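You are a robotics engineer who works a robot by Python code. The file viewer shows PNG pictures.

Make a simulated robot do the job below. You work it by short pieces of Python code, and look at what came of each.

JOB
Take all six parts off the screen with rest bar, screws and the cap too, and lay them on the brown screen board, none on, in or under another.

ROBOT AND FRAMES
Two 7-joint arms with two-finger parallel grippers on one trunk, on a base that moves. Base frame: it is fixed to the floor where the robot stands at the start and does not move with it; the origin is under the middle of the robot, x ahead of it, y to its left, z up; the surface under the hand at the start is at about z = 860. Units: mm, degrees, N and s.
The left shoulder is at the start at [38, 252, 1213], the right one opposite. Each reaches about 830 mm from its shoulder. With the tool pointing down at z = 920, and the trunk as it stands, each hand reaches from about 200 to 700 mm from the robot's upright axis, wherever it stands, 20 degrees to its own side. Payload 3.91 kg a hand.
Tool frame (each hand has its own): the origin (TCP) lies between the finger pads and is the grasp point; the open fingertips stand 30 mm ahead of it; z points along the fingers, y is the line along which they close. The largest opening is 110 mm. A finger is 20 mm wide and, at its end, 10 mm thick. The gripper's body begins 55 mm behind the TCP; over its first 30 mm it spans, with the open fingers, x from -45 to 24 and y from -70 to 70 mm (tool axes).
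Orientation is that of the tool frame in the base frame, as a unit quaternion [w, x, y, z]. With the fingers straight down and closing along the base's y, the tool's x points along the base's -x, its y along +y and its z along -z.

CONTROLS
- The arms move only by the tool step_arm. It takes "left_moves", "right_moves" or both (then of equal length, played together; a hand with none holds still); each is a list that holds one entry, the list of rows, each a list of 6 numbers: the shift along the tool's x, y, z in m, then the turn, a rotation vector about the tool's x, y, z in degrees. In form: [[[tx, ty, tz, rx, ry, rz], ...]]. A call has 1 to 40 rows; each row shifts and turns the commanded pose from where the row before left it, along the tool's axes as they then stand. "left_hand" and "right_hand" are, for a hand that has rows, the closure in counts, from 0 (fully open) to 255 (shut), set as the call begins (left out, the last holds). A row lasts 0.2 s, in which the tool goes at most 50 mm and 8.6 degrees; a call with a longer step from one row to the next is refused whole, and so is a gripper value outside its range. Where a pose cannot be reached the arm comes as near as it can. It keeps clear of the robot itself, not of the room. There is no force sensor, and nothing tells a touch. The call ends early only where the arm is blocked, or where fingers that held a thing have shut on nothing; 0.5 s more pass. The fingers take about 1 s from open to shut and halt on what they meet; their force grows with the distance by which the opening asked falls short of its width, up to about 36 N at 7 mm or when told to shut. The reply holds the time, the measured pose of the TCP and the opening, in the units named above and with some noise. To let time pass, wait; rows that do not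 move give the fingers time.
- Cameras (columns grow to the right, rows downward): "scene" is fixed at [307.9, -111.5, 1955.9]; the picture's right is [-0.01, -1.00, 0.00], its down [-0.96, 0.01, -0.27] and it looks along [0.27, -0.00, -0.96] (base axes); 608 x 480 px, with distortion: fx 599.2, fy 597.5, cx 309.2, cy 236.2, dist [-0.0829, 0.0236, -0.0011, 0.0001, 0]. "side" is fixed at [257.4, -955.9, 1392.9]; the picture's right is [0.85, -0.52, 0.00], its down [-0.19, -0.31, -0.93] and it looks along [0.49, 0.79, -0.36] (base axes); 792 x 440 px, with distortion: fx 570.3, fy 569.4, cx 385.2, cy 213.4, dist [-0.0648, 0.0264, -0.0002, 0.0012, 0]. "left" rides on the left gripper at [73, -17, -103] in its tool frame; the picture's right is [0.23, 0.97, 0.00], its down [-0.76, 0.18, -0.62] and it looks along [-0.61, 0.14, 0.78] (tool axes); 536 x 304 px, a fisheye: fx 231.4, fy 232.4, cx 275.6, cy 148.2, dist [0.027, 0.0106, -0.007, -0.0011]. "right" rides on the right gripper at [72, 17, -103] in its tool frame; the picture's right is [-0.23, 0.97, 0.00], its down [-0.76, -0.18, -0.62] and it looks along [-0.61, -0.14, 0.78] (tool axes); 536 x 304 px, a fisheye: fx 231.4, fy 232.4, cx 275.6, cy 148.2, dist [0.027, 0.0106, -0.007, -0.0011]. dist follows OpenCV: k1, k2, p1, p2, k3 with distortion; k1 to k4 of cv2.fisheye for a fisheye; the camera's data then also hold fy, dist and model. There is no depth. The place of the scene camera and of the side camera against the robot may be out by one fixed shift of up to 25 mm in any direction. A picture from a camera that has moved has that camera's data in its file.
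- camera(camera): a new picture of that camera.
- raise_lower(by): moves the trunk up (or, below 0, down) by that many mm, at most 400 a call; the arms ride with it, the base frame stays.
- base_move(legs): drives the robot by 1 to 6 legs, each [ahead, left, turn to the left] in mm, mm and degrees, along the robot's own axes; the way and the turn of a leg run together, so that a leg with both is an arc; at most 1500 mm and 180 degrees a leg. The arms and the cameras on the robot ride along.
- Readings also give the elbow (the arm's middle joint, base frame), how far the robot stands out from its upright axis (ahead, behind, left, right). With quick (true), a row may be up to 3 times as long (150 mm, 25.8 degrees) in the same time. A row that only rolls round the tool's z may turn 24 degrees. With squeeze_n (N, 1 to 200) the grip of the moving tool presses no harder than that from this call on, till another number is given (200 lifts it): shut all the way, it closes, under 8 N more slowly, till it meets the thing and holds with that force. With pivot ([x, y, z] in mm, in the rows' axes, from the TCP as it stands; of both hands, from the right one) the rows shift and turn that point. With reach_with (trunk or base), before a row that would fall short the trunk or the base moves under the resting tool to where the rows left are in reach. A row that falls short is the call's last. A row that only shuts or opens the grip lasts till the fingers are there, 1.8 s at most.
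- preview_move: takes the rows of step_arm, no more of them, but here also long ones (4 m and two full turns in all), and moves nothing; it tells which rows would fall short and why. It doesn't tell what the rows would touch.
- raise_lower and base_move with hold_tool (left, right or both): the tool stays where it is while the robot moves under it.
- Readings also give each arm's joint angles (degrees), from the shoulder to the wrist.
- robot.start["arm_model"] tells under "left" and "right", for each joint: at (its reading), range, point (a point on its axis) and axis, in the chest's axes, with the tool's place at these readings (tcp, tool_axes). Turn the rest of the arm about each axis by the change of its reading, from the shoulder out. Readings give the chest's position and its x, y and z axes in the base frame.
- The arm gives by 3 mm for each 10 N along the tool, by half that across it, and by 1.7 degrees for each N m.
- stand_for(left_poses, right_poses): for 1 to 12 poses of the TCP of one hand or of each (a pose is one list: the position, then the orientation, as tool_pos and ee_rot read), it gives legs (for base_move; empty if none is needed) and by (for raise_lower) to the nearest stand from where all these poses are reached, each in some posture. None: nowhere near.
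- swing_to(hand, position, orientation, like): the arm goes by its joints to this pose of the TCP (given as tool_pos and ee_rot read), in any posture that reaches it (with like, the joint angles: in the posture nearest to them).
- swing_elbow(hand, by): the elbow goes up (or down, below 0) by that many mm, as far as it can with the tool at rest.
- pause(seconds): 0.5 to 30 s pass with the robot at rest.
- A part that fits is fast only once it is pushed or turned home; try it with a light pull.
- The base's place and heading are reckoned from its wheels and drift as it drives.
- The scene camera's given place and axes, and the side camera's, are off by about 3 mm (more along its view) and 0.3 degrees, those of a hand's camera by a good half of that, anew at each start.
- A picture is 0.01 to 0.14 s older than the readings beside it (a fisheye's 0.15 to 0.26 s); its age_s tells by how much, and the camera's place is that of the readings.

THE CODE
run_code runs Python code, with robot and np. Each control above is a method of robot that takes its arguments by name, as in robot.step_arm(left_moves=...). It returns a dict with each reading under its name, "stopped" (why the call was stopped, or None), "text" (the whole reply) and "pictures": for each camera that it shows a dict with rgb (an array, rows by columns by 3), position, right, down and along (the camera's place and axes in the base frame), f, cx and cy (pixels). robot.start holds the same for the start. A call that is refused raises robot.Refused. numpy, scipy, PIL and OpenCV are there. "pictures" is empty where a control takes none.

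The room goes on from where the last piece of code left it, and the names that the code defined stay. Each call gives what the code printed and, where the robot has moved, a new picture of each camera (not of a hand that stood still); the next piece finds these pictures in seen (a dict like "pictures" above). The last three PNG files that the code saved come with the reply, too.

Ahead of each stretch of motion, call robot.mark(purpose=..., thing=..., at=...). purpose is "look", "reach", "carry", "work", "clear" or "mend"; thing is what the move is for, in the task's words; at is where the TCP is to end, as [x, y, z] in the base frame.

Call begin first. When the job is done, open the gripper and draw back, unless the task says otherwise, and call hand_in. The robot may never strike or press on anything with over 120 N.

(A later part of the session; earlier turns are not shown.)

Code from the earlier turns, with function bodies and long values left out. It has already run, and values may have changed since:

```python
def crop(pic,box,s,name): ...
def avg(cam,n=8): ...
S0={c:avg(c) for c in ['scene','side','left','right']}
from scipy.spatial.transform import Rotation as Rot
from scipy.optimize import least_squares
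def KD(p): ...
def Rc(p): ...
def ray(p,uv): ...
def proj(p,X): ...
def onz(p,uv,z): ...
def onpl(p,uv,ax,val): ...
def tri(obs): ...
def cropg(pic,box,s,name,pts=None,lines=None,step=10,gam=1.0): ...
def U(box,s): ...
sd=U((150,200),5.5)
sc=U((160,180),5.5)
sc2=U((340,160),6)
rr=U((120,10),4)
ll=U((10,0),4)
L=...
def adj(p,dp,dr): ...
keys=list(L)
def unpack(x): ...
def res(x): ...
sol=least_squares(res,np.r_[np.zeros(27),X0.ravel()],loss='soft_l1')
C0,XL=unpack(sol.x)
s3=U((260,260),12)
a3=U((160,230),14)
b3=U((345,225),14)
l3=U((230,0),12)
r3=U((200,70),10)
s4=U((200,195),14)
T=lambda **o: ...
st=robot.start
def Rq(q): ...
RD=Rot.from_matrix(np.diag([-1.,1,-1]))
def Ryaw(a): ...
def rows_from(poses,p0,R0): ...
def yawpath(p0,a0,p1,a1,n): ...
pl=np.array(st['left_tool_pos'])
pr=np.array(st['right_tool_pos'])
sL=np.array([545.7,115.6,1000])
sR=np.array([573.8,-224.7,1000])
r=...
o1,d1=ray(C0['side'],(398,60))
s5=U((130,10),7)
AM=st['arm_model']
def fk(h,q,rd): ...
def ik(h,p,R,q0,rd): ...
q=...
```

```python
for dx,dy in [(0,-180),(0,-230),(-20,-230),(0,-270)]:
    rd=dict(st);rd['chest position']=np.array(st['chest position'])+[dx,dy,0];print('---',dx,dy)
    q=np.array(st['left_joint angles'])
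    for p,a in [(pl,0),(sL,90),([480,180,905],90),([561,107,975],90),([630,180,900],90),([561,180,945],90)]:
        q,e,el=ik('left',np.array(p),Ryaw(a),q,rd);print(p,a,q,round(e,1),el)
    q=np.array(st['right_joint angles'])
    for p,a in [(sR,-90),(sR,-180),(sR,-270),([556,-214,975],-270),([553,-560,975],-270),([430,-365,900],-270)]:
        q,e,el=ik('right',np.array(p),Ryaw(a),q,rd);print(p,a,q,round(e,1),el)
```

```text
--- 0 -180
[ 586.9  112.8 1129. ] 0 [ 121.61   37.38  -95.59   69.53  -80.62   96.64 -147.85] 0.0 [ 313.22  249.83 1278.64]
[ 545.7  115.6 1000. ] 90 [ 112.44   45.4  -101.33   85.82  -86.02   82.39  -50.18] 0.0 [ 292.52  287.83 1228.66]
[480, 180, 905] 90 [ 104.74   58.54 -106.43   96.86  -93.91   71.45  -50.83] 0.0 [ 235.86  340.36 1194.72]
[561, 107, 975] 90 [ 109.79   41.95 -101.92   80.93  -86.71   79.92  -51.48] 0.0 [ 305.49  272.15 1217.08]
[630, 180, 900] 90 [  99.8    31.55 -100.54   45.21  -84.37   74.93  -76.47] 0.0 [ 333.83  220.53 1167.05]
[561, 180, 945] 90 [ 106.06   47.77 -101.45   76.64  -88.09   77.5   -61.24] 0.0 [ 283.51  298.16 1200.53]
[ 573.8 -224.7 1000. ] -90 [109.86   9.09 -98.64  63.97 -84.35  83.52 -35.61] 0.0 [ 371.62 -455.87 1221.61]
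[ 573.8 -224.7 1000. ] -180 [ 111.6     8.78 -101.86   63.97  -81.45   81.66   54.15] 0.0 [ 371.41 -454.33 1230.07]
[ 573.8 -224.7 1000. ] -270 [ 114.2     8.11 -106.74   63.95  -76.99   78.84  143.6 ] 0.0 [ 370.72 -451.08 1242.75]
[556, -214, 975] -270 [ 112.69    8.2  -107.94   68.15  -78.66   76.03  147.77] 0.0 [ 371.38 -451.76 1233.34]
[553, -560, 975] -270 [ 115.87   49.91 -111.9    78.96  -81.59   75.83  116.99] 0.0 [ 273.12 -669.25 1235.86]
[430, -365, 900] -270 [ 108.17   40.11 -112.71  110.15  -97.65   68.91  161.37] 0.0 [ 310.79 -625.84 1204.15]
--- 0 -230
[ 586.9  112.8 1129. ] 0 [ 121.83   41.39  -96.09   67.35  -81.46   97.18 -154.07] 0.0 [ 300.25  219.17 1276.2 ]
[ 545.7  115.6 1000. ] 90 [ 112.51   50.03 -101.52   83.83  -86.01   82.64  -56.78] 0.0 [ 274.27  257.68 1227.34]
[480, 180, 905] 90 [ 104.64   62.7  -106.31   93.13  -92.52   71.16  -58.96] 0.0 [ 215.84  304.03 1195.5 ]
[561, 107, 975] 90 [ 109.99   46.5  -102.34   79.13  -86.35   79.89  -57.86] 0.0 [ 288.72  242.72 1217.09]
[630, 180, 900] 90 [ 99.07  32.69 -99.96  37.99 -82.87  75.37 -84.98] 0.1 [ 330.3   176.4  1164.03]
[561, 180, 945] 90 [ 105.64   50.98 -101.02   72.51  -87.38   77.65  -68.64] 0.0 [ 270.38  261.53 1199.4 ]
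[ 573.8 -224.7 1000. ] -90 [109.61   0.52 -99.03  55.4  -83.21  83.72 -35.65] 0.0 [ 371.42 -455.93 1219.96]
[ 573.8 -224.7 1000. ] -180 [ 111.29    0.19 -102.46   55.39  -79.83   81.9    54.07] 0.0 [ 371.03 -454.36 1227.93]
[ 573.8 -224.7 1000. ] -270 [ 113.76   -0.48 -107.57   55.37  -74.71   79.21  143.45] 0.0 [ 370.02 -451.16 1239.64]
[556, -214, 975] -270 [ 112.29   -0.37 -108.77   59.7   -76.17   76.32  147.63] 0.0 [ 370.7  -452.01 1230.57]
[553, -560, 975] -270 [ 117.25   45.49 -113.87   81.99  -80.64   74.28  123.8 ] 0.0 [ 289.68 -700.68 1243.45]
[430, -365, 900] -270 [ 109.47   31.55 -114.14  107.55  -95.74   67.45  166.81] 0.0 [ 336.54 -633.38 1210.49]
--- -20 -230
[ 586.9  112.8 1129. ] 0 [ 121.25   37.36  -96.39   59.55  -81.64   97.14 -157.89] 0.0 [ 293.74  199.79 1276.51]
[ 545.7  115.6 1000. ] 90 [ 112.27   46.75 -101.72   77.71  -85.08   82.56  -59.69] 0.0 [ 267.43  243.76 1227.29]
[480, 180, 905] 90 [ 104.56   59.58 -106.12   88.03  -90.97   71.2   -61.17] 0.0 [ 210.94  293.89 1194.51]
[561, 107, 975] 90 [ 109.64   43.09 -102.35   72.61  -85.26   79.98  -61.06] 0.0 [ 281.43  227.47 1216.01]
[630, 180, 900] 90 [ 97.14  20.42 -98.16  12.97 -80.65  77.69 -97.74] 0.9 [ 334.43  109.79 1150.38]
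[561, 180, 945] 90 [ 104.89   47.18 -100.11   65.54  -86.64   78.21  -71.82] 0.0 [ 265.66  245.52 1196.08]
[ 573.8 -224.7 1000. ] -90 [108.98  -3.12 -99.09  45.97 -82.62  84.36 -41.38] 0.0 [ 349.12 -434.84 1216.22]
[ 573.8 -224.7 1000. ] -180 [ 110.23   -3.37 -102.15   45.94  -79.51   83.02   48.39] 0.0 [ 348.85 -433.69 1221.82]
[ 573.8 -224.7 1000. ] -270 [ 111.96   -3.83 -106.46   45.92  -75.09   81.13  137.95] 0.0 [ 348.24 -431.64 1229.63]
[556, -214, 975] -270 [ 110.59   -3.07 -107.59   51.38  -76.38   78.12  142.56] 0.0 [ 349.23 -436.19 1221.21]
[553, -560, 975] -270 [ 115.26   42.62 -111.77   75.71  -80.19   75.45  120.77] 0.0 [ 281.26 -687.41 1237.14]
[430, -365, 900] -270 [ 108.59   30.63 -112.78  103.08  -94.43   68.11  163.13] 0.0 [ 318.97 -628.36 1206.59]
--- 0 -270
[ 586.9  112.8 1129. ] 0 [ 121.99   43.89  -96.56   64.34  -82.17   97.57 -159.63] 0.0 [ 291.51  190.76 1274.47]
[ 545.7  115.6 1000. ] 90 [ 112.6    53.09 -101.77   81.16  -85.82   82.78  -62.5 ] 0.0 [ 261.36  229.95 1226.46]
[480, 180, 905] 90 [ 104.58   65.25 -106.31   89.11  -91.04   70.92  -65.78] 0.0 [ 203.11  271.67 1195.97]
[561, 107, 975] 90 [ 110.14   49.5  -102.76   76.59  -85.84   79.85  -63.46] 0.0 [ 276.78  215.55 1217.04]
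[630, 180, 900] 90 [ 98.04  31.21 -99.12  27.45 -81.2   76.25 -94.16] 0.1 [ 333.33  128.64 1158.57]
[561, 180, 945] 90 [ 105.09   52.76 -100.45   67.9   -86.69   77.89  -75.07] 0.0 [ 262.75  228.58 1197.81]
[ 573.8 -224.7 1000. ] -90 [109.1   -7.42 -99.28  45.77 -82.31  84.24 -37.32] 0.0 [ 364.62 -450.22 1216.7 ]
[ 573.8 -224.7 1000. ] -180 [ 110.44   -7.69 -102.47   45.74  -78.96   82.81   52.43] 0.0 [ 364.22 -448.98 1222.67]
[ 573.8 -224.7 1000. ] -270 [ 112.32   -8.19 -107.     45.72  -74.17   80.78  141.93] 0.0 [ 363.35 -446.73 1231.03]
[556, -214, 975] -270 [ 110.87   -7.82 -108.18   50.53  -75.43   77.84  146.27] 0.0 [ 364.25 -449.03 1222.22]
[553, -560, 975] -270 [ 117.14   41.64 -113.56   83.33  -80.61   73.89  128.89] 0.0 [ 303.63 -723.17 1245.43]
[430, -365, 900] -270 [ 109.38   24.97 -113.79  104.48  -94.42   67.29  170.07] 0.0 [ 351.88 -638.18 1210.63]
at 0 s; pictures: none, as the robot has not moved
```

```python
robot.mark(purpose='reach',thing='screws',at=[545.7,115.6,1000])
r=robot.base_move(legs=[[0,-230,0]],hold_tool='left');print(r['text']);last=r
```

```text
time: 5.4
left_tool_pos: [588.8, 110.0, 1129.5]
left_ee_rot: [0.001, 0.004, 1.0, 0.0]
left_gripper_width: 110.2
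left_joint angles: [121.9, 41.5, -95.6, 67.7, -81.6, 97.5, -153.7]
left_elbow: [304.5, 220.5, 1274.0]
right_tool_pos: [406.3, -370.4, 1208.6]
right_ee_rot: [0.0, 0.004, 1.0, 0.0]
right_gripper_width: 110.1
right_joint angles: [128.7, 35.2, -82.8, 106.8, -67.5, 102.9, -104.6]
right_elbow: [299.3, -651.4, 1318.8]
trunk travel left (down, up): [-467.0, 47.0]
robot x, y, heading: [-2.2, -229.5, -0.6]
stands out: [635.0, 280.0, 518.0, 484.0]
chest position: [19.3, -227.8, 1217.9]
chest axes: [[0.9525, -0.0088, -0.3043], [0.0092, 1.0, -0.0002], [0.3043, -0.0026, 0.9526]]
at 5 s; pictures: scene, right, side
```

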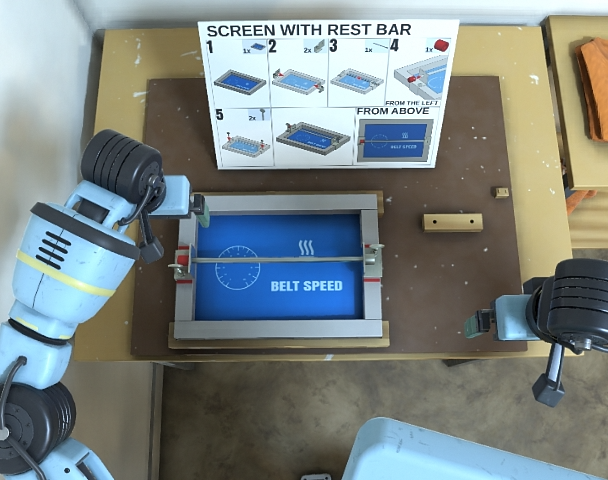

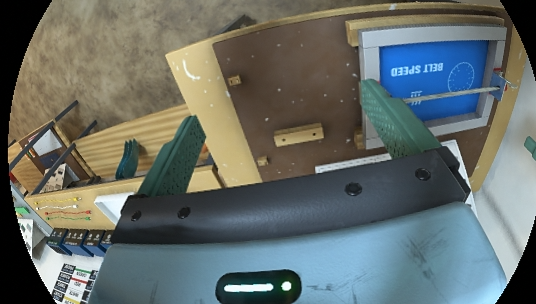

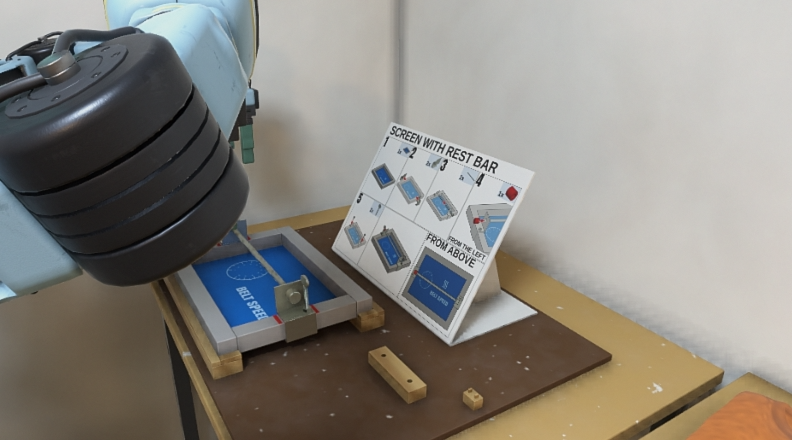

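```python
S1={c:avg(c,6) for c in ['scene','side','left','right']}
def rd(n=4):
    rs=[robot.camera(camera='side') for i in range(n)]
    return rs
print(rd(1)[0].keys())
CMD={h:(np.array(last[h+'_tool_pos']),Rq(last[h+'_ee_rot'])) for h in ['left','right']}
def cnt(w): return int(round(255*(1-w/110.)))
def show(r):
    for h in ['left','right']:
        p=np.array(r[h+'_tool_pos']);R=Rq(r[h+'_ee_rot'])
        print(h,p,'dev',p-CMD[h][0],'rot',(R*CMD[h][1].inv()).as_rotvec(degrees=True),'w',r[h+'_gripper_width'],'q',r[h+'_joint angles'],'el',r[h+'_elbow'])
    print('t',r['time'],'stopped',r['stopped'])
def go(left=None,right=None,lh=None,rh=None,preview=False,**kw):
    global last
    n=max(len(left or []),len(right or []));a={};ends={}
    for h,ps,g in [('left',left,lh),('right',right,rh)]:
        if ps:
            ps=list(ps)+[ps[-1]]*(n-len(ps));a[h+'_moves']=[rows_from(ps,*CMD[h])];ends[h]=(np.array(ps[-1][0],float),ps[-1][1])
            if g is not None and not preview: a[h+'_hand']=g
    if preview:
        t=robot.preview_move(**a)['text'];print(t);return t
    r=robot.step_arm(**a,**kw);CMD.update(ends);last=r;show(r)
    if r['stopped']: print(r['text'])
    return r
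from scipy.interpolate import PchipInterpolator
def path(wps,n,ease=True):
    # wps: rows of x,y,z,yaw ; smooth curve through them
    W=np.array(wps,float);d=np.maximum(np.linalg.norm(np.diff(W[:,:3],axis=0),axis=1),np.abs(np.diff(W[:,3]))*1.5)+1e-6
    s=np.r_[0,np.cumsum(d)]/d.sum();t=np.linspace(0,1,n+1)[1:]
    if ease: t=.5*t+.5*(3*t**2-2*t**3)
    return [(v[:3],Ryaw(v[3])) for v in PchipInterpolator(s,W)(t)]
Lp=path([[*CMD['left'][0],-.5],[545.7,115.6,1035,89.4]],20)
Rp=path([[*CMD['right'][0],-.5],[573.8,-224.7,1035,-270.6]],20)
t=go(Lp,Rp,preview=True)
```

```text
dict_keys(['stopped', 'text', 'taken', 'pictures'])
every row is in reach
at 5 s; pictures: scene, side
```

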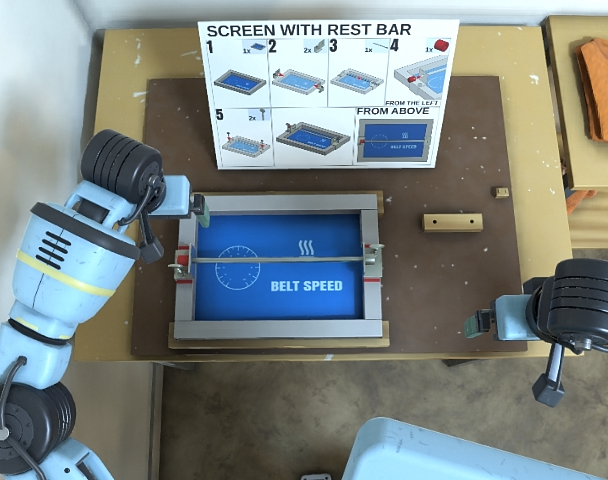

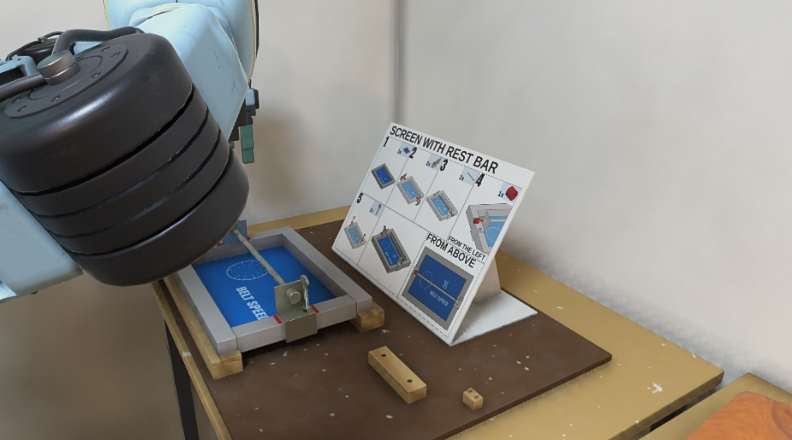

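```python
XW=dict(zip(keys,XL))
vL,vR=sol.x[15:21],sol.x[21:27]
cropg(adj(S1['left'],vL[:3],vL[3:]),(10,0,330,130),4,'a.png',pts=XL,step=20)
cropg(adj(S1['right'],vR[:3],vR[3:]),(240,0,530,170),4.5,'b.png',pts=XL,step=20)
cropg(S1['scene'],(340,220,560,370),6,'c.png',step=20)
```

```text
at 5 s; pictures: a.png, b.png, c.png
```

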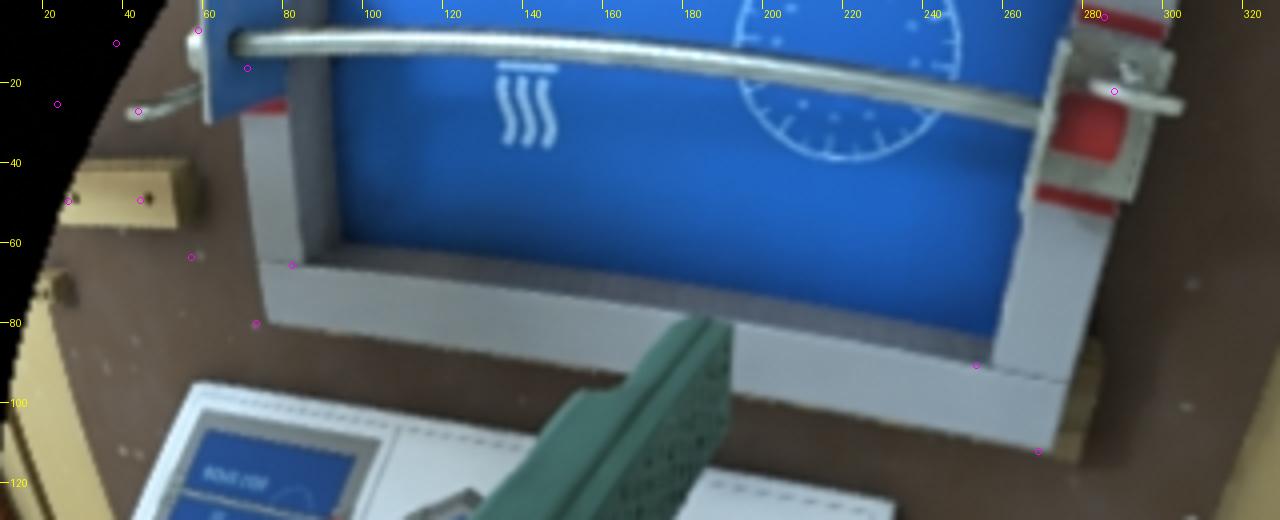

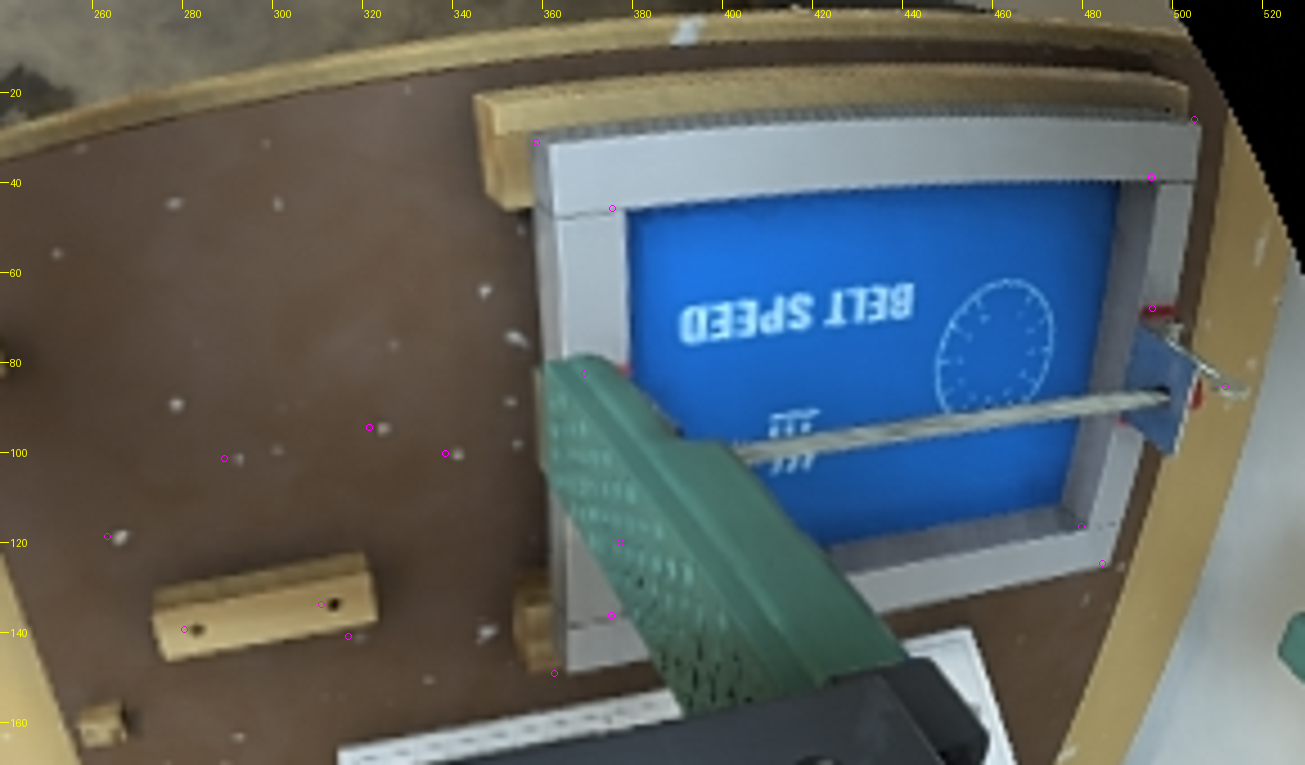

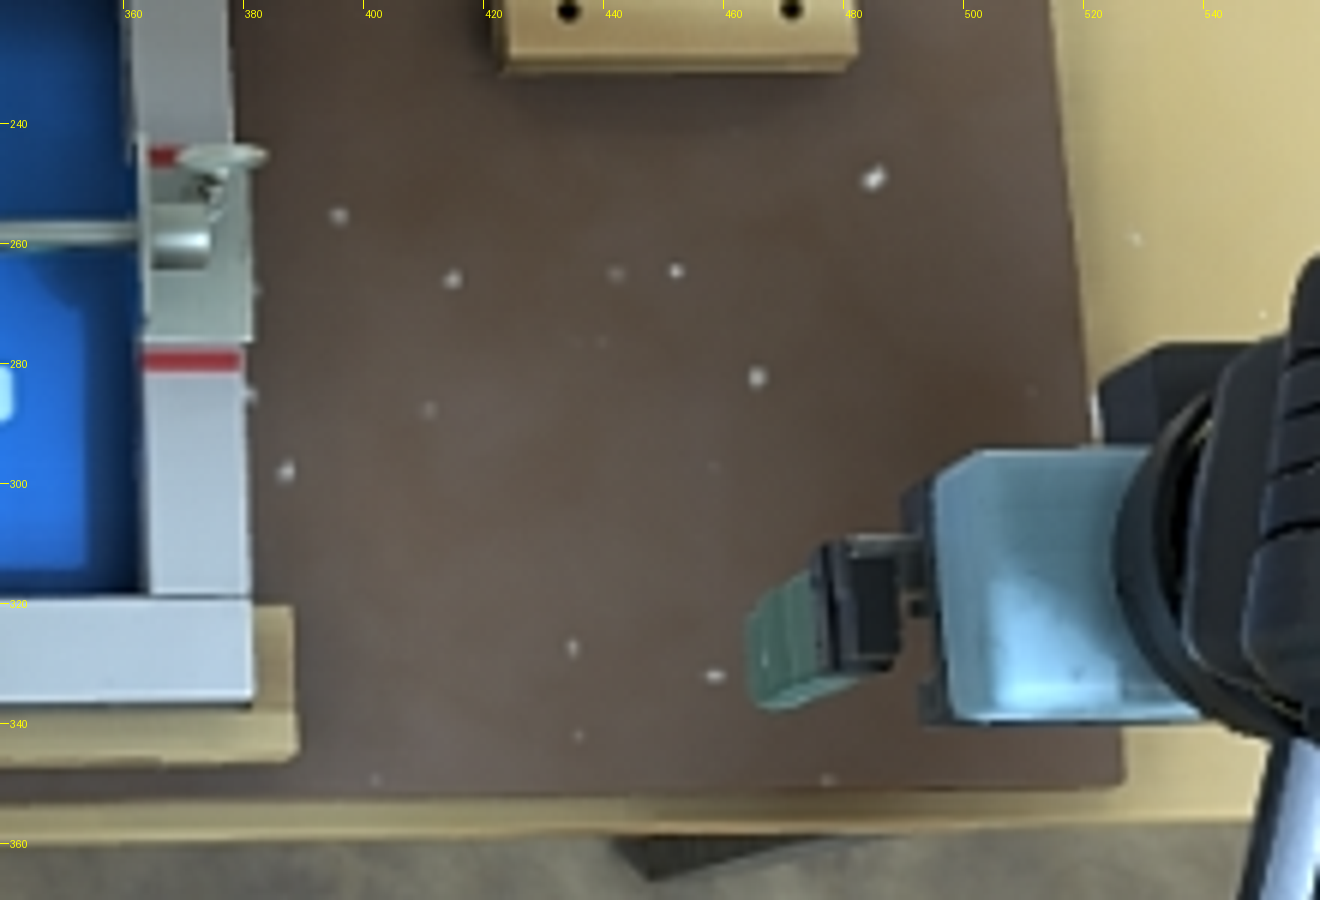

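```python
PIC={'scene':S0['scene'],'side':S0['side'],'left0':S0['left'],'right0':S0['right'],'left1':S1['left'],'right1':S1['right']}
OBS={k:{(c+'0' if c in('left','right') else c):uv for c,uv in o.items()} for k,o in L.items()}
l1=U((10,0),4);r1=U((240,0),4.5);sc3=U((340,220),6)
def add(pic,f,**o):
    for k,v in o.items(): OBS.setdefault(k,{})[pic]=f(*v)
add('left1',l1,oFR=(267,322),oFL=(1053,452),iFR=(303,263),iFL=(993,367),rNL=(1122,21),h1=(148,198),h2=(74,198),sL=(1136,97),f5=(198,256))
add('right1',r1,oNR=(549,144),iNR=(625,210),oNL=(1200,125),iNL=(1156,181),rNL=(1158,312),oFL=(1110,565),oFR=(567,672),h1=(334,604),h2=(197,629),f1=(458,454),f2=(383,428),f3=(238,459),f4=(120,537),f6=(177,404),f7=(485,291),f8=(279,204),f9=(174,204))
add('scene',sc3,f6=(757,377),f7=(286,470),f8=(573,647),f9=(715,676),oNR=(253,700),iNR=(148,596),rNR=(192,361))
add('right0',rr,f8=(273,255),f9=(197,262))
add('side',sd,f7=(674,900))
def camadj(p,v): R=Rc(p);return adj(p,R@v[:3],R@v[3:])
def ba(verbose=True):
    global CAM,XW,MNT
    ks=[k for k in OBS if len(OBS[k])>1];hp=[n for n in PIC if n not in('scene','side')]
    n0=30+6*len(hp)
    def un(x):
        sh=x[:3];dr=x[3:6];Cc={};Rz=Rot.from_euler('z',dr[2],degrees=True)
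        def drift(p): return adj(p,Rz.apply(p['position'])-p['position']+[dr[0],dr[1],0],[0,0,dr[2]])
        for i,c in enumerate(['scene','side']): v=x[6+6*i:12+6*i];Cc[c]=drift(adj(PIC[c],v[:3]+sh,v[3:]))
        for i,n in enumerate(hp):
            p=camadj(PIC[n],(x[18:24] if n.startswith('left') else x[24:30])+x[30+6*i:36+6*i])
            Cc[n]=drift(p) if n in('left0','right0') else p
        return Cc,x[n0:].reshape(-1,3)
    idx={n:[i for i,k in enumerate(ks) if n in OBS[k]] for n in PIC};uvs={n:np.array([OBS[ks[i]][n] for i in idx[n]]) for n in PIC}
    sig=np.r_[[15]*3,10,10,.5,([3]*3+[.3]*3)*2,([1.5]*3+[.2]*3)*2,([.4]*3+[.08]*3)*len(hp)]
    def f(x):
        Cc,X=un(x);return np.concatenate([x[:n0]/sig]+[((proj(Cc[n],X[idx[n]])-uvs[n])/.35).ravel() for n in PIC if idx[n]])
    X0=np.array([tri([(PIC[n],uv) for n,uv in OBS[k].items()])[0] for k in ks])
    s=least_squares(f,np.r_[np.zeros(n0),X0.ravel()]);s=least_squares(f,s.x,loss='soft_l1')
    CAM,X=un(s.x);XW=dict(zip(ks,X));MNT={'left':s.x[18:24],'right':s.x[24:30]}
    cv=np.sqrt(np.diag(np.linalg.inv(s.jac.T@s.jac)))[n0:].reshape(-1,3)
    print('cost',s.cost,'shift',s.x[:3],'drift',s.x[3:6],MNT)
    if verbose:
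        for k,c in zip(ks,cv): print(k,XW[k],c,{n:round(float(np.linalg.norm(proj(CAM[n],XW[k])[0]-uv)),1) for n,uv in OBS[k].items() if np.linalg.norm(proj(CAM[n],XW[k])[0]-uv)>.5})
ba()
```

```text
cost 18.054693262008342 shift [12.87  4.67 -0.62] drift [ 0.55  5.98 -0.02] {'left': array([ 1.49, -0.53, -1.08, -0.19,  0.11, -0.07]), 'right': array([-0.65,  0.84,  1.46,  0.04, -0.01, -0.05])}
oNL [431.74 132.83 919.34] [1.91 2.21 2.66] {}
oNR [ 428.18 -225.96  918.81] [1.83 1.78 2.19] {}
oFR [ 687.25 -228.81  920.16] [2.11 1.85 2.29] {}
oFL [691.38 131.35 919.93] [2.41 2.19 2.76] {}
iNL [461.38 102.46 919.85] [1.89 2.06 2.61] {}
iNR [ 458.22 -197.    919.41] [1.83 1.76 2.18] {}
iFR [ 657.6  -199.47  919.84] [2.05 1.82 2.26] {}
iFL [660.44 101.75 920.38] [2.23 2.06 2.66] {}
rNR [ 527.04 -212.83  920.73] [1.88 1.79 2.2 ] {}
rNL [530.46 117.64 921.2 ] [1.91 2.03 2.54] {}
sR [ 574.26 -218.22  977.62] [1.9  1.79 2.04] {'scene': 0.6, 'left0': 0.5}
sL [546.41 122.03 977.07] [1.83 2.   2.41] {'side': 0.7}
h1 [ 641.73 -339.09  888.11] [2.12 1.94 2.39] {}
h2 [ 641.23 -409.19  888.05] [2.18 2.04 2.46] {}
f1 [ 582.44 -266.4   868.03] [2.01 1.86 2.42] {}
f2 [ 561.44 -300.95  868.03] [1.99 1.89 2.41] {}
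f3 [ 562.43 -370.98  868.2 ] [2.05 1.96 2.47] {}
f4 [ 591.1  -436.31  868.1 ] [2.14 2.07 2.53] {}
f5 [ 680.61 -327.72  868.47] [2.21 1.99 2.5 ] {}
f6 [ 527.89 -392.9   869.4 ] [2.33 2.09 4.32] {}
f7 [ 502.23 -245.75  868.04] [1.95 1.84 2.43] {}
f8 [ 446.34 -329.66  868.95] [1.99 1.9  3.04] {}
f9 [ 436.53 -372.53  869.07] [2.02 1.96 3.09] {}
at 5 s; pictures: none, as the robot has not moved
```

```python
robot.mark(purpose='reach',thing='screws',at=[546.4,122,1000])
def mk(n,ease): return path([[*CMD['left'][0],-.5],[546.4,122,1030,89.4]],n,ease),path([[*CMD['right'][0],-.5],[574.3,-218.2,1030,-270.6]],n,ease)
try: r=go(*mk(18,True),lh=cnt(28),rh=cnt(28))
except robot.Refused as e:
    print(e); r=go(*mk(32,False),lh=cnt(28),rh=cnt(28))
S2={c:avg(c,6) for c in ['side','left','right']}
for c,n in [('left','a.png'),('right','b.png')]:
    cropg(camadj(S2[c],MNT[c]),(130,0,420,200),4.5,n,pts=np.array(list(XW.values())),step=20,gam=.8)
```

```text
row 1 steps farther than a row can; nothing moved
left [ 546.4  122.  1030.9] dev [0.  0.  0.9] rot [-0.08  0.08  0.11] w 28.7 q [115.5, 51.4, -100.1, 84.4, -84.7, 86.4, -57.5] el [274.0, 261.6, 1235.2]
right [ 576.4 -218.  1027.7] dev [ 2.1  0.2 -2.3] rot [ 0.    0.16 -0.21] w 27.7 q [121.9, -4.4, -118.8, 52.9, -60.0, 76.2, 140.3] el [358.7, -432.2, 1278.4]
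t 12.2 stopped None
at 12 s; pictures: scene, right, left, side, a.png, b.png
```

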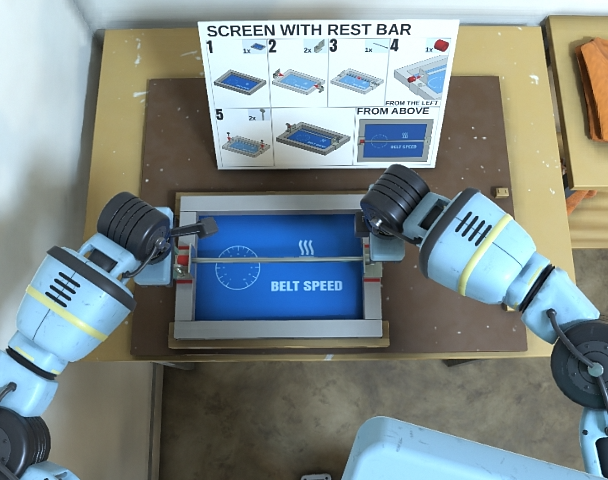

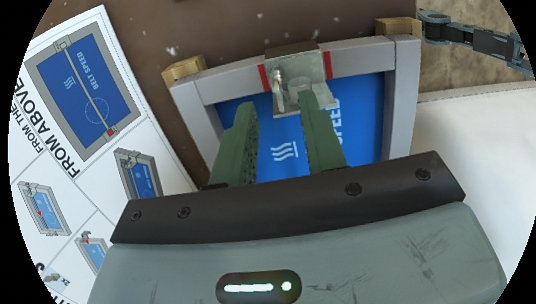

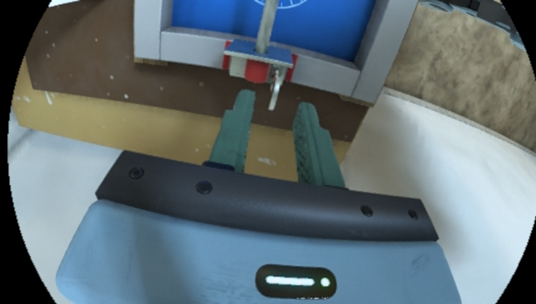

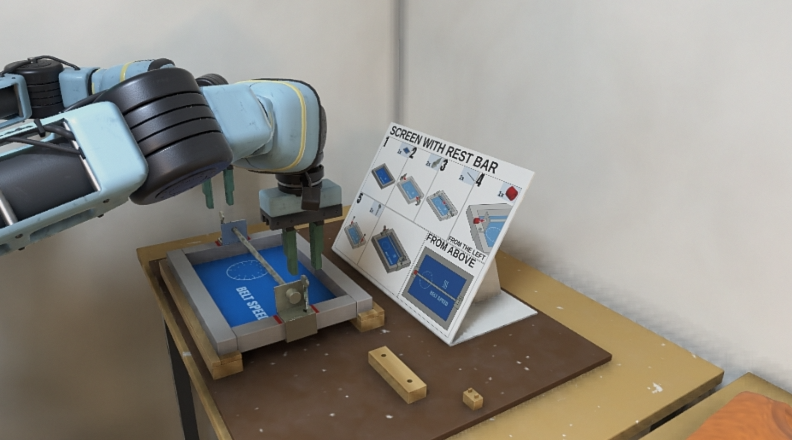

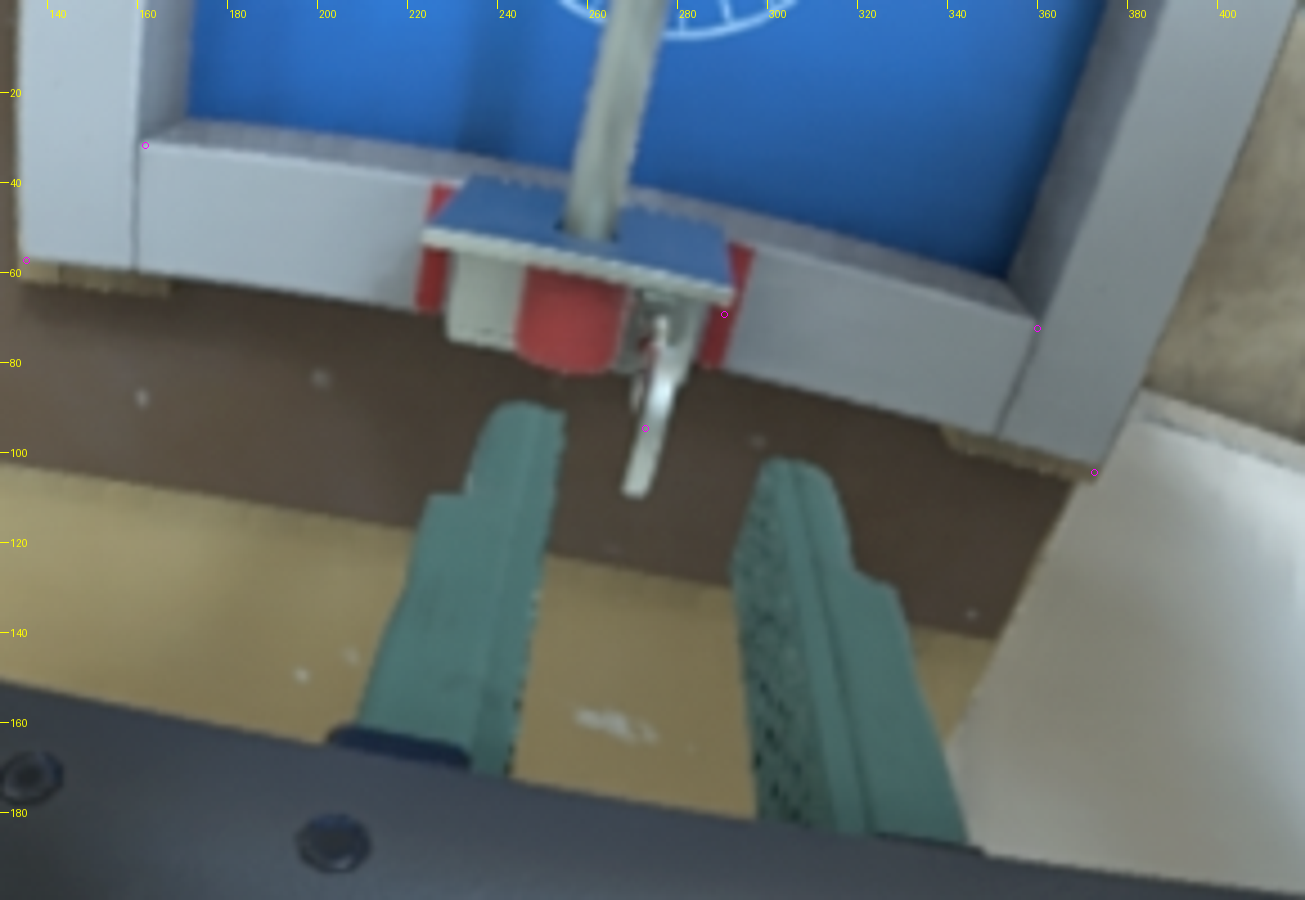

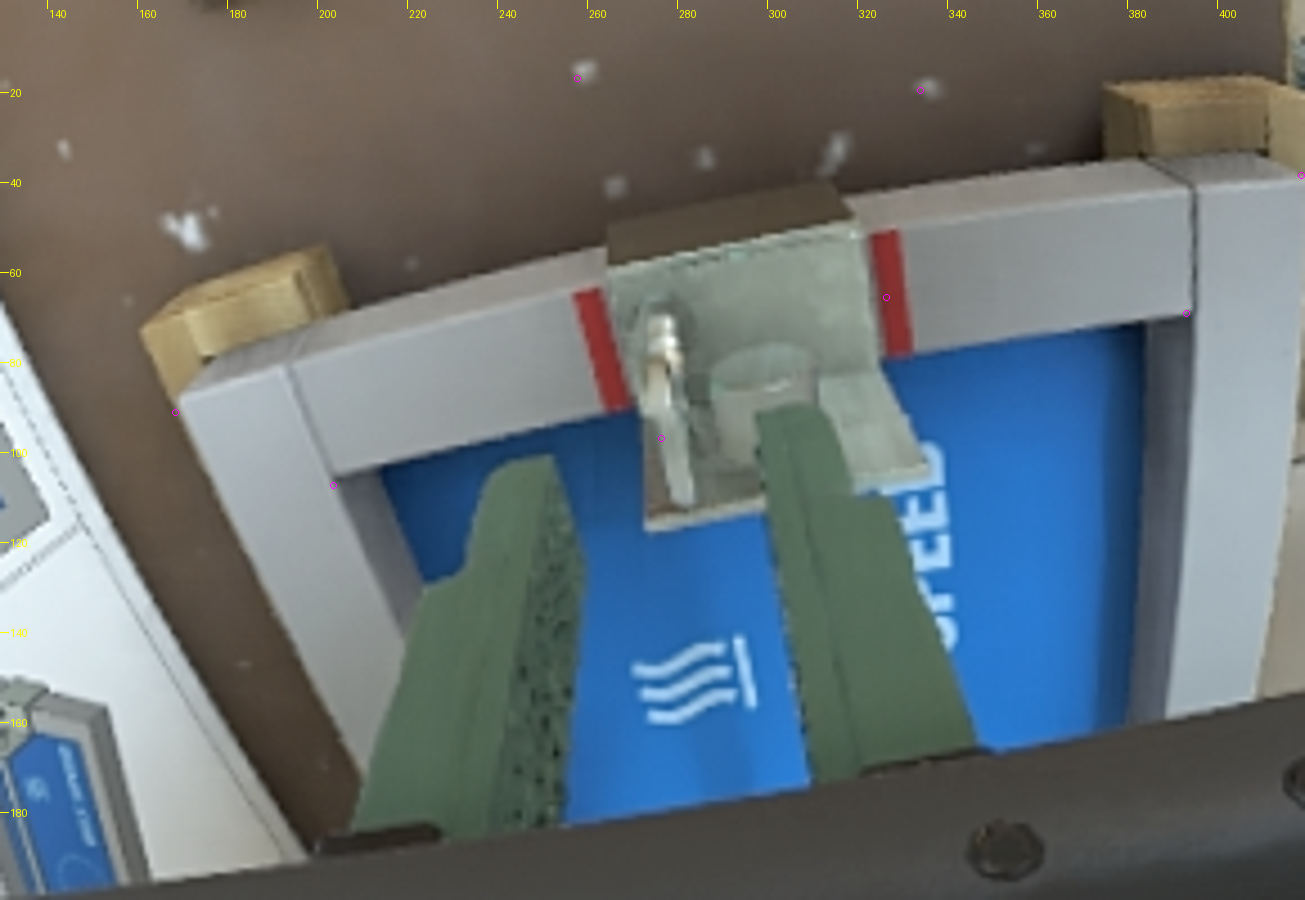

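```python
PIC['left2']=S2['left'];PIC['right2']=S2['right'];u2=U((130,0),4.5)
add('left2',u2,iFL=(139,141),oFL=(20,259),iNL=(1035,322),oNL=(1098,468),rNL=(727,306),sL=(650,424))
add('right2',u2,oFR=(180,401),iFR=(335,478),iNR=(1193,314),rNR=(892,293),f1=(584,71),f7=(928,88),sR=(671,432))
ba()
MO={'left':np.array([73,-17,-103.]),'right':np.array([72,17,-103.])}
def fingers(p,R,w):
    ls=[]
    for s in(1,-1):
        c=[[10,s*w/2,30],[-10,s*w/2,30],[-10,s*(w/2+10),30],[10,s*(w/2+10),30]]
        ls+=[(p+R.apply(c[i]),p+R.apply(c[(i+1)%4])) for i in range(4)]+[(p+R.apply(c[i]),p+R.apply(np.array(c[i])-[0,0,60])) for i in (0,1)]
    return ls
def tool(h,r=None):
    r=r or last; return np.array(r[h+'_tool_pos']),Rq(r[h+'_ee_rot']),r[h+'_gripper_width']
for h,n in [('left','a.png'),('right','b.png')]:
    p,R,w=tool(h);print(h,R.inv().apply(S2[h]['position']-p), Rq(st[h+'_ee_rot']).inv().apply(S0[h]['position']-st[h+'_tool_pos']))
    s=XW['sL' if h=='left' else 'sR']
    cropg(CAM[h+'2'],(210,30,350,170),8,n,pts=np.array(list(XW.values())),lines=fingers(p,R,w)+[(s+[0,0,10],s-[0,0,52])],gam=.8)
cropg({**CAM['side'],'rgb':S2['side']['rgb']},(190,170,340,345),6.5,'c.png',lines=fingers(*tool('left'))+fingers(*tool('right')),gam=.8)
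```

```text
cost 30.442920298866753 shift [11.45  2.82 -0.25] drift [ 0.62  6.41 -0.07] {'left': array([ 0.39, -1.21, -1.45, -0.46,  0.09,  0.06]), 'right': array([-1.97,  1.16,  1.36,  0.04, -0.02,  0.01])}
oNL [432.33 132.1  920.04] [0.78 0.78 1.99] {}
oNR [ 428.16 -226.81  918.74] [0.77 0.82 1.96] {}
oFR [ 687.47 -230.44  919.83] [0.94 0.84 1.98] {'right2': 0.5}
oFL [692.72 130.45 920.46] [1.09 0.89 2.21] {}
iNL [462.46 102.28 919.09] [0.71 0.71 2.02] {'side': 0.6}
iNR [ 458.32 -197.66  919.46] [0.69 0.74 1.87] {}
iFR [ 658.18 -200.97  919.61] [0.86 0.77 1.93] {}
iFL [661.72 100.73 920.76] [0.91 0.74 2.14] {}
rNR [ 527.27 -213.86  920.57] [0.71 0.72 1.91] {}
rNL [531.24 116.63 921.51] [0.65 0.67 2.02] {}
sR [ 574.23 -219.14  977.6 ] [0.73 0.74 1.83] {}
sL [546.87 120.98 977.83] [0.62 0.64 1.94] {}
h1 [ 641.86 -340.47  887.69] [1.03 0.96 2.05] {}
h2 [ 641.22 -410.66  887.53] [1.16 1.08 2.13] {}
f1 [ 582.5  -267.75  867.85] [0.86 0.81 2.04] {}
f2 [ 561.48 -302.11  867.73] [0.92 0.9  2.07] {}
f3 [ 562.33 -372.23  867.79] [1.02 1.   2.13] {}
f4 [ 590.92 -437.7   867.57] [1.15 1.12 2.2 ] {}
f5 [ 680.85 -329.21  868.08] [1.1  1.01 2.11] {}
f6 [ 527.7  -394.07  869.11] [1.52 1.26 4.12] {}
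f7 [ 502.21 -246.53  867.85] [0.81 0.78 2.03] {}
f8 [ 446.22 -330.62  868.59] [1.01 1.   2.85] {}
f9 [ 436.33 -373.52  868.65] [1.07 1.11 2.92] {}
left [  72.91  -16.77 -104.32] [  72.67  -17.11 -103.5 ]
right [  73.38   19.55 -102.64] [  74.5   16.7 -102.3]
at 12 s; pictures: a.png, b.png, c.png
```

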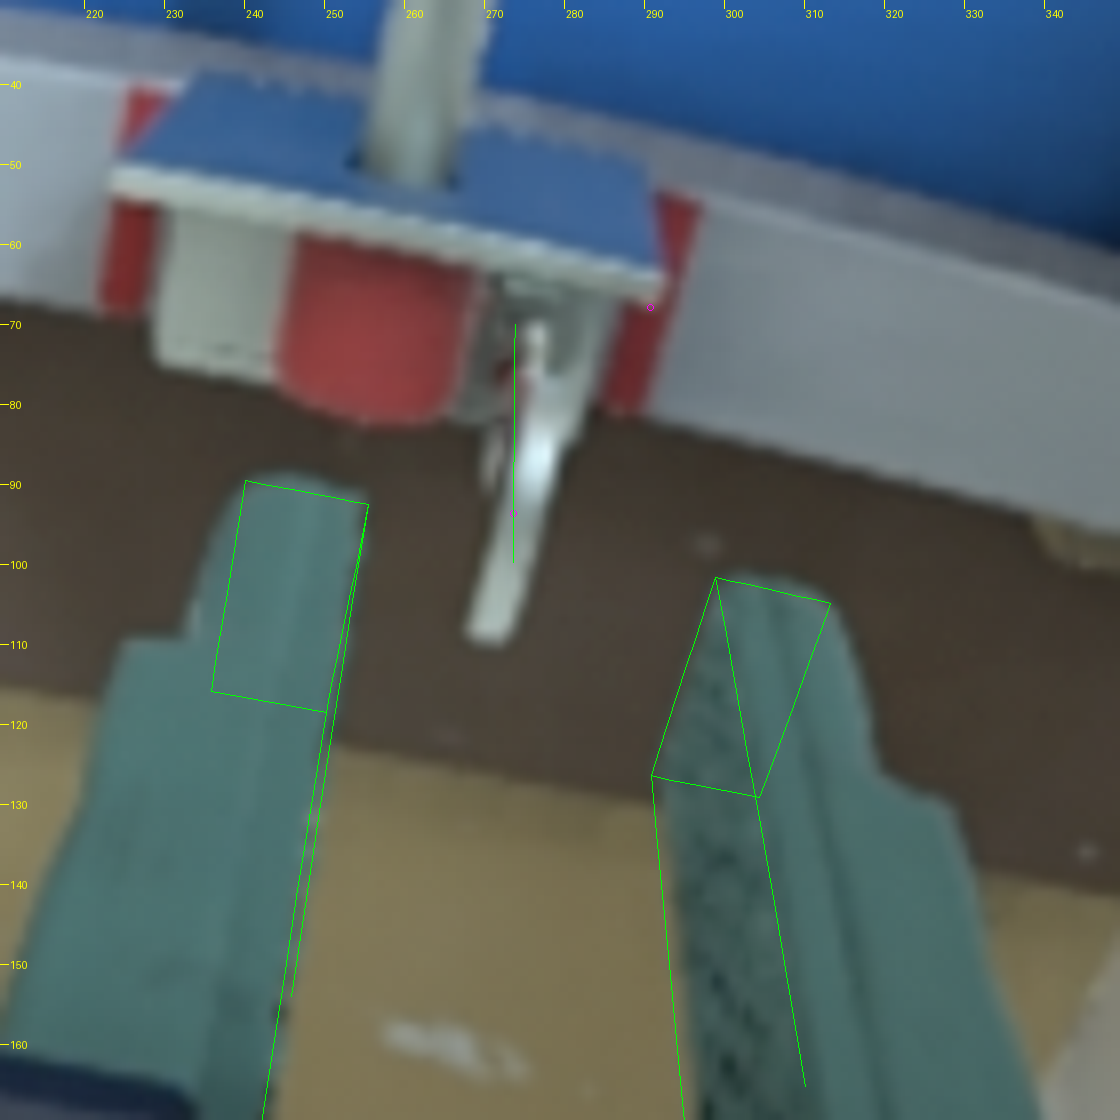

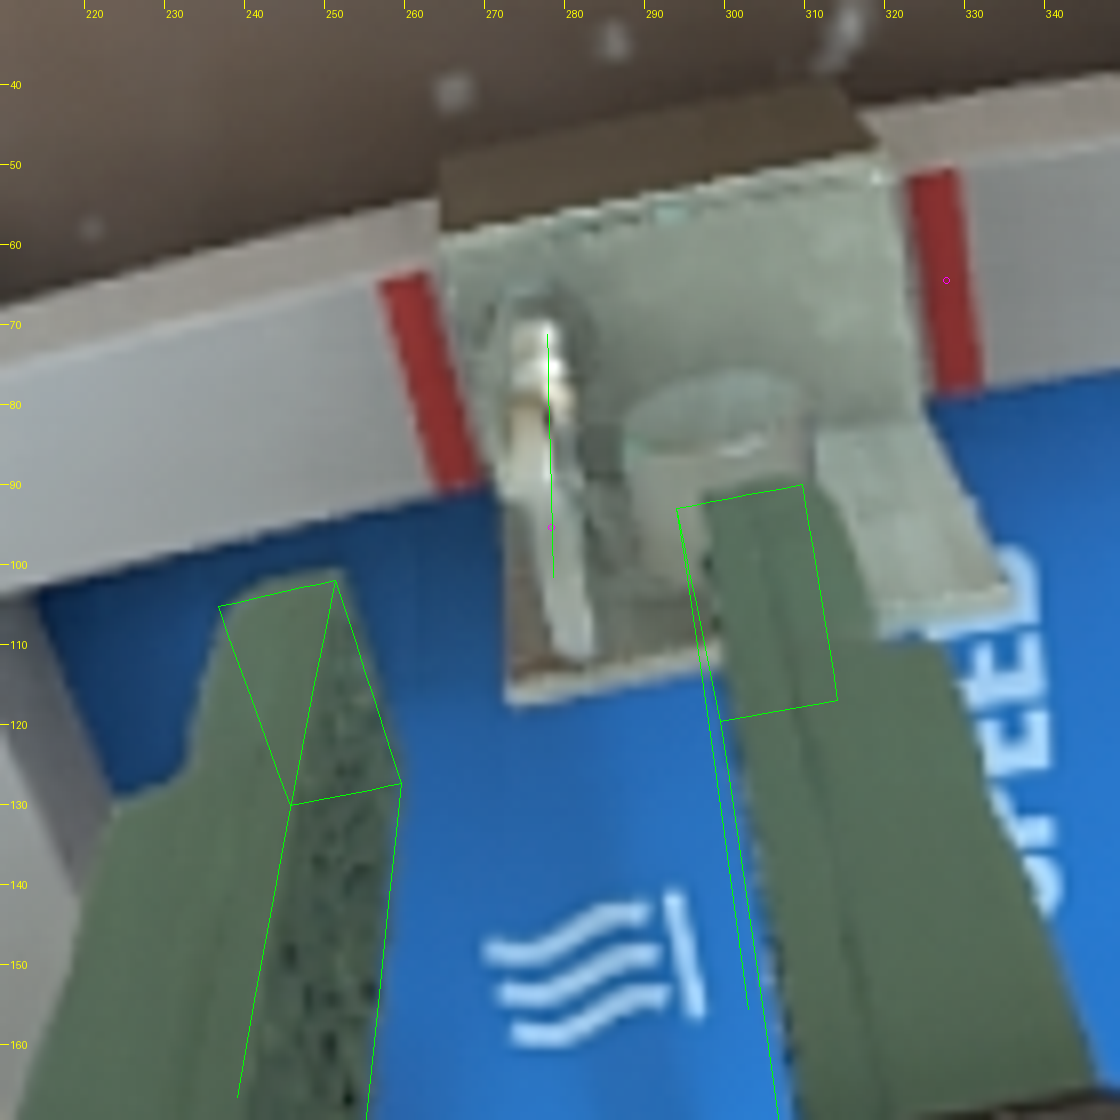

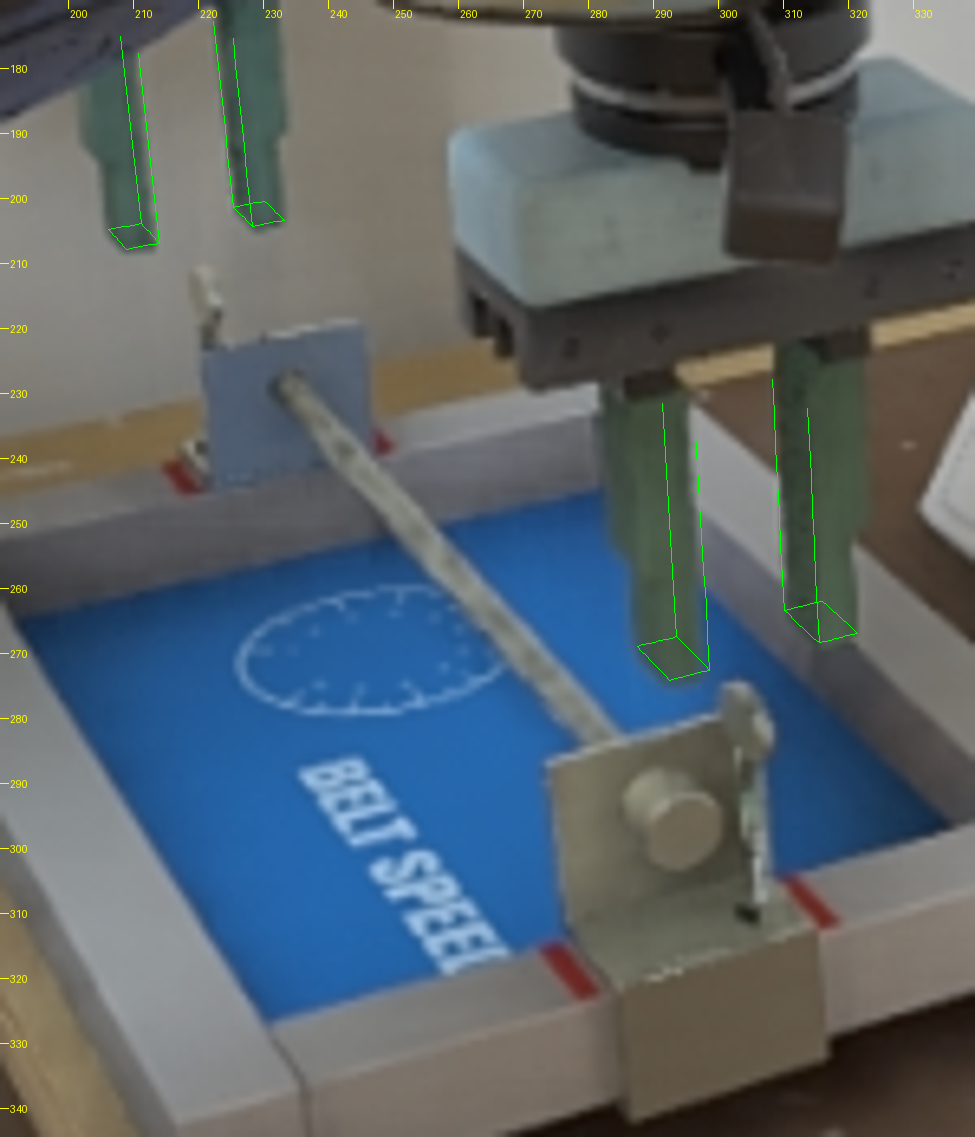

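```python
for h in ['left','right']:
    for i in range(4):
        r=robot.camera(camera=h);p=r['pictures'][h];print(h,p['position'],p['along'].round(4).tolist())
    print(seen[h]['position'], last['pictures'].get(h,{}).get('position'))
print(r['text'])
RCT={h:Rot.from_matrix(Rq(st[h+'_ee_rot']).as_matrix().T@Rc(S0[h])) for h in ['left','right']}
def toolcam(h,p):
    R=Rot.from_matrix(Rc(p))*RCT[h].inv();return p['position']-R.apply(MO[h]),R
for h in ['left','right']:
    for S in (S0,S1,S2): p,R=toolcam(h,S[h]);print(h,p,(R*RD.inv()).as_euler('xyz',degrees=True))
```

```text
left [ 562.7   49.1 1135.3] [-0.1375, 0.6068, -0.7828]
left [ 562.7   49.1 1135.3] [-0.1375, 0.6068, -0.7828]
left [ 562.7   49.1 1135.3] [-0.1375, 0.6068, -0.7828]
left [ 562.7   49.1 1135.3] [-0.1375, 0.6068, -0.7828]
[ 562.7   49.1 1135.3] None
right [ 556.1 -291.1 1130.4] [0.1504, 0.6032, -0.7832]
right [ 556.1 -291.1 1130.4] [0.1504, 0.6032, -0.7832]
right [ 556.1 -291.1 1130.4] [0.1504, 0.6032, -0.7832]
right [ 556.1 -291.1 1130.4] [0.1504, 0.6032, -0.7832]
[ 556.1 -291.1 1130.4] None
taken
left [ 587.23  112.69 1129.5 ] [-0.    0.    0.23]
left [ 588.76  111.06 1128.61] [ 0.05  0.01 -0.25]
left [ 545.82  122.03 1032.23] [ 0.11  0.08 89.75]
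right [ 407.7 -138.8 1207.9] [0. 0. 0.]
right [ 405.87 -369.07 1207.65] [-0.01 -0.12 -0.45]
right [ 574.03 -219.46 1027.31] [ 0.11  0.05 89.1 ]
at 12 s; pictures: none, as the robot has not moved
```

```python
CMD['left']=(np.array([546.4,122,1031.]),CMD['left'][1]);CMD['right']=(np.array([575.,-218.7,1028.]),CMD['right'][1])
YAW={'left':89.4,'right':-270.6}
gL=np.array([546.4,121.2,1002]);gR=np.array([574.5,-219.1,1002])
r=go(path([[*CMD['left'][0],89.4],[*gL,89.4]],4),path([[*CMD['right'][0],-270.6],[*gR,-270.6]],4))
r=go([CMD['left']],[CMD['right']],lh=255,rh=255)
def look(hs=('left','right'),box=(200,20,360,160),s=6,side=(190,190,340,345),ss=6.5):
    S={c:avg(c,5) for c in list(hs)+['side']}
    for h,n in zip(hs,['a.png','b.png']):
        cropg(S[h],box,s,n,gam=.8);print(h,'by cam',toolcam(h,S[h])[0]-CMD[h][0])
    cropg(S['side'],side,ss,'c.png',gam=.8);return S
S3=look()
```

```text
left [ 546.4  121.1 1002.7] dev [ 0.  -0.1  0.7] rot [-0.08  0.08  0.11] w 28.7 q [113.9, 51.1, -102.6, 84.1, -85.2, 82.5, -57.7] el [275.0, 262.3, 1229.1]
right [ 574.9 -218.7 1005. ] dev [0.4 0.4 3. ] rot [ 0.    0.16 -0.13] w 27.7 q [119.7, -4.6, -119.6, 53.0, -61.1, 74.2, 140.5] el [360.6, -431.1, 1265.4]
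t 13.5 stopped None
left [ 546.   121.9 1001.7] dev [-0.4  0.7 -0.3] rot [-0.08  0.08  0.11] w 3.8 q [113.8, 51.2, -102.6, 84.3, -85.2, 82.5, -57.7] el [275.4, 262.8, 1229.4]
right [ 574.8 -218.7 1004.9] dev [0.3 0.4 2.9] rot [ 0.   -0.   -0.21] w 2.7 q [119.8, -4.5, -119.7, 53.1, -61.1, 74.1, 140.6] el [364.5, -432.8, 1264.3]
t 14.2 stopped None
left by cam [-1.05  0.85 -0.5 ]
right by cam [ 0.1  -0.5   1.76]
at 15 s; pictures: scene, right, left, side, a.png, b.png, c.png
```

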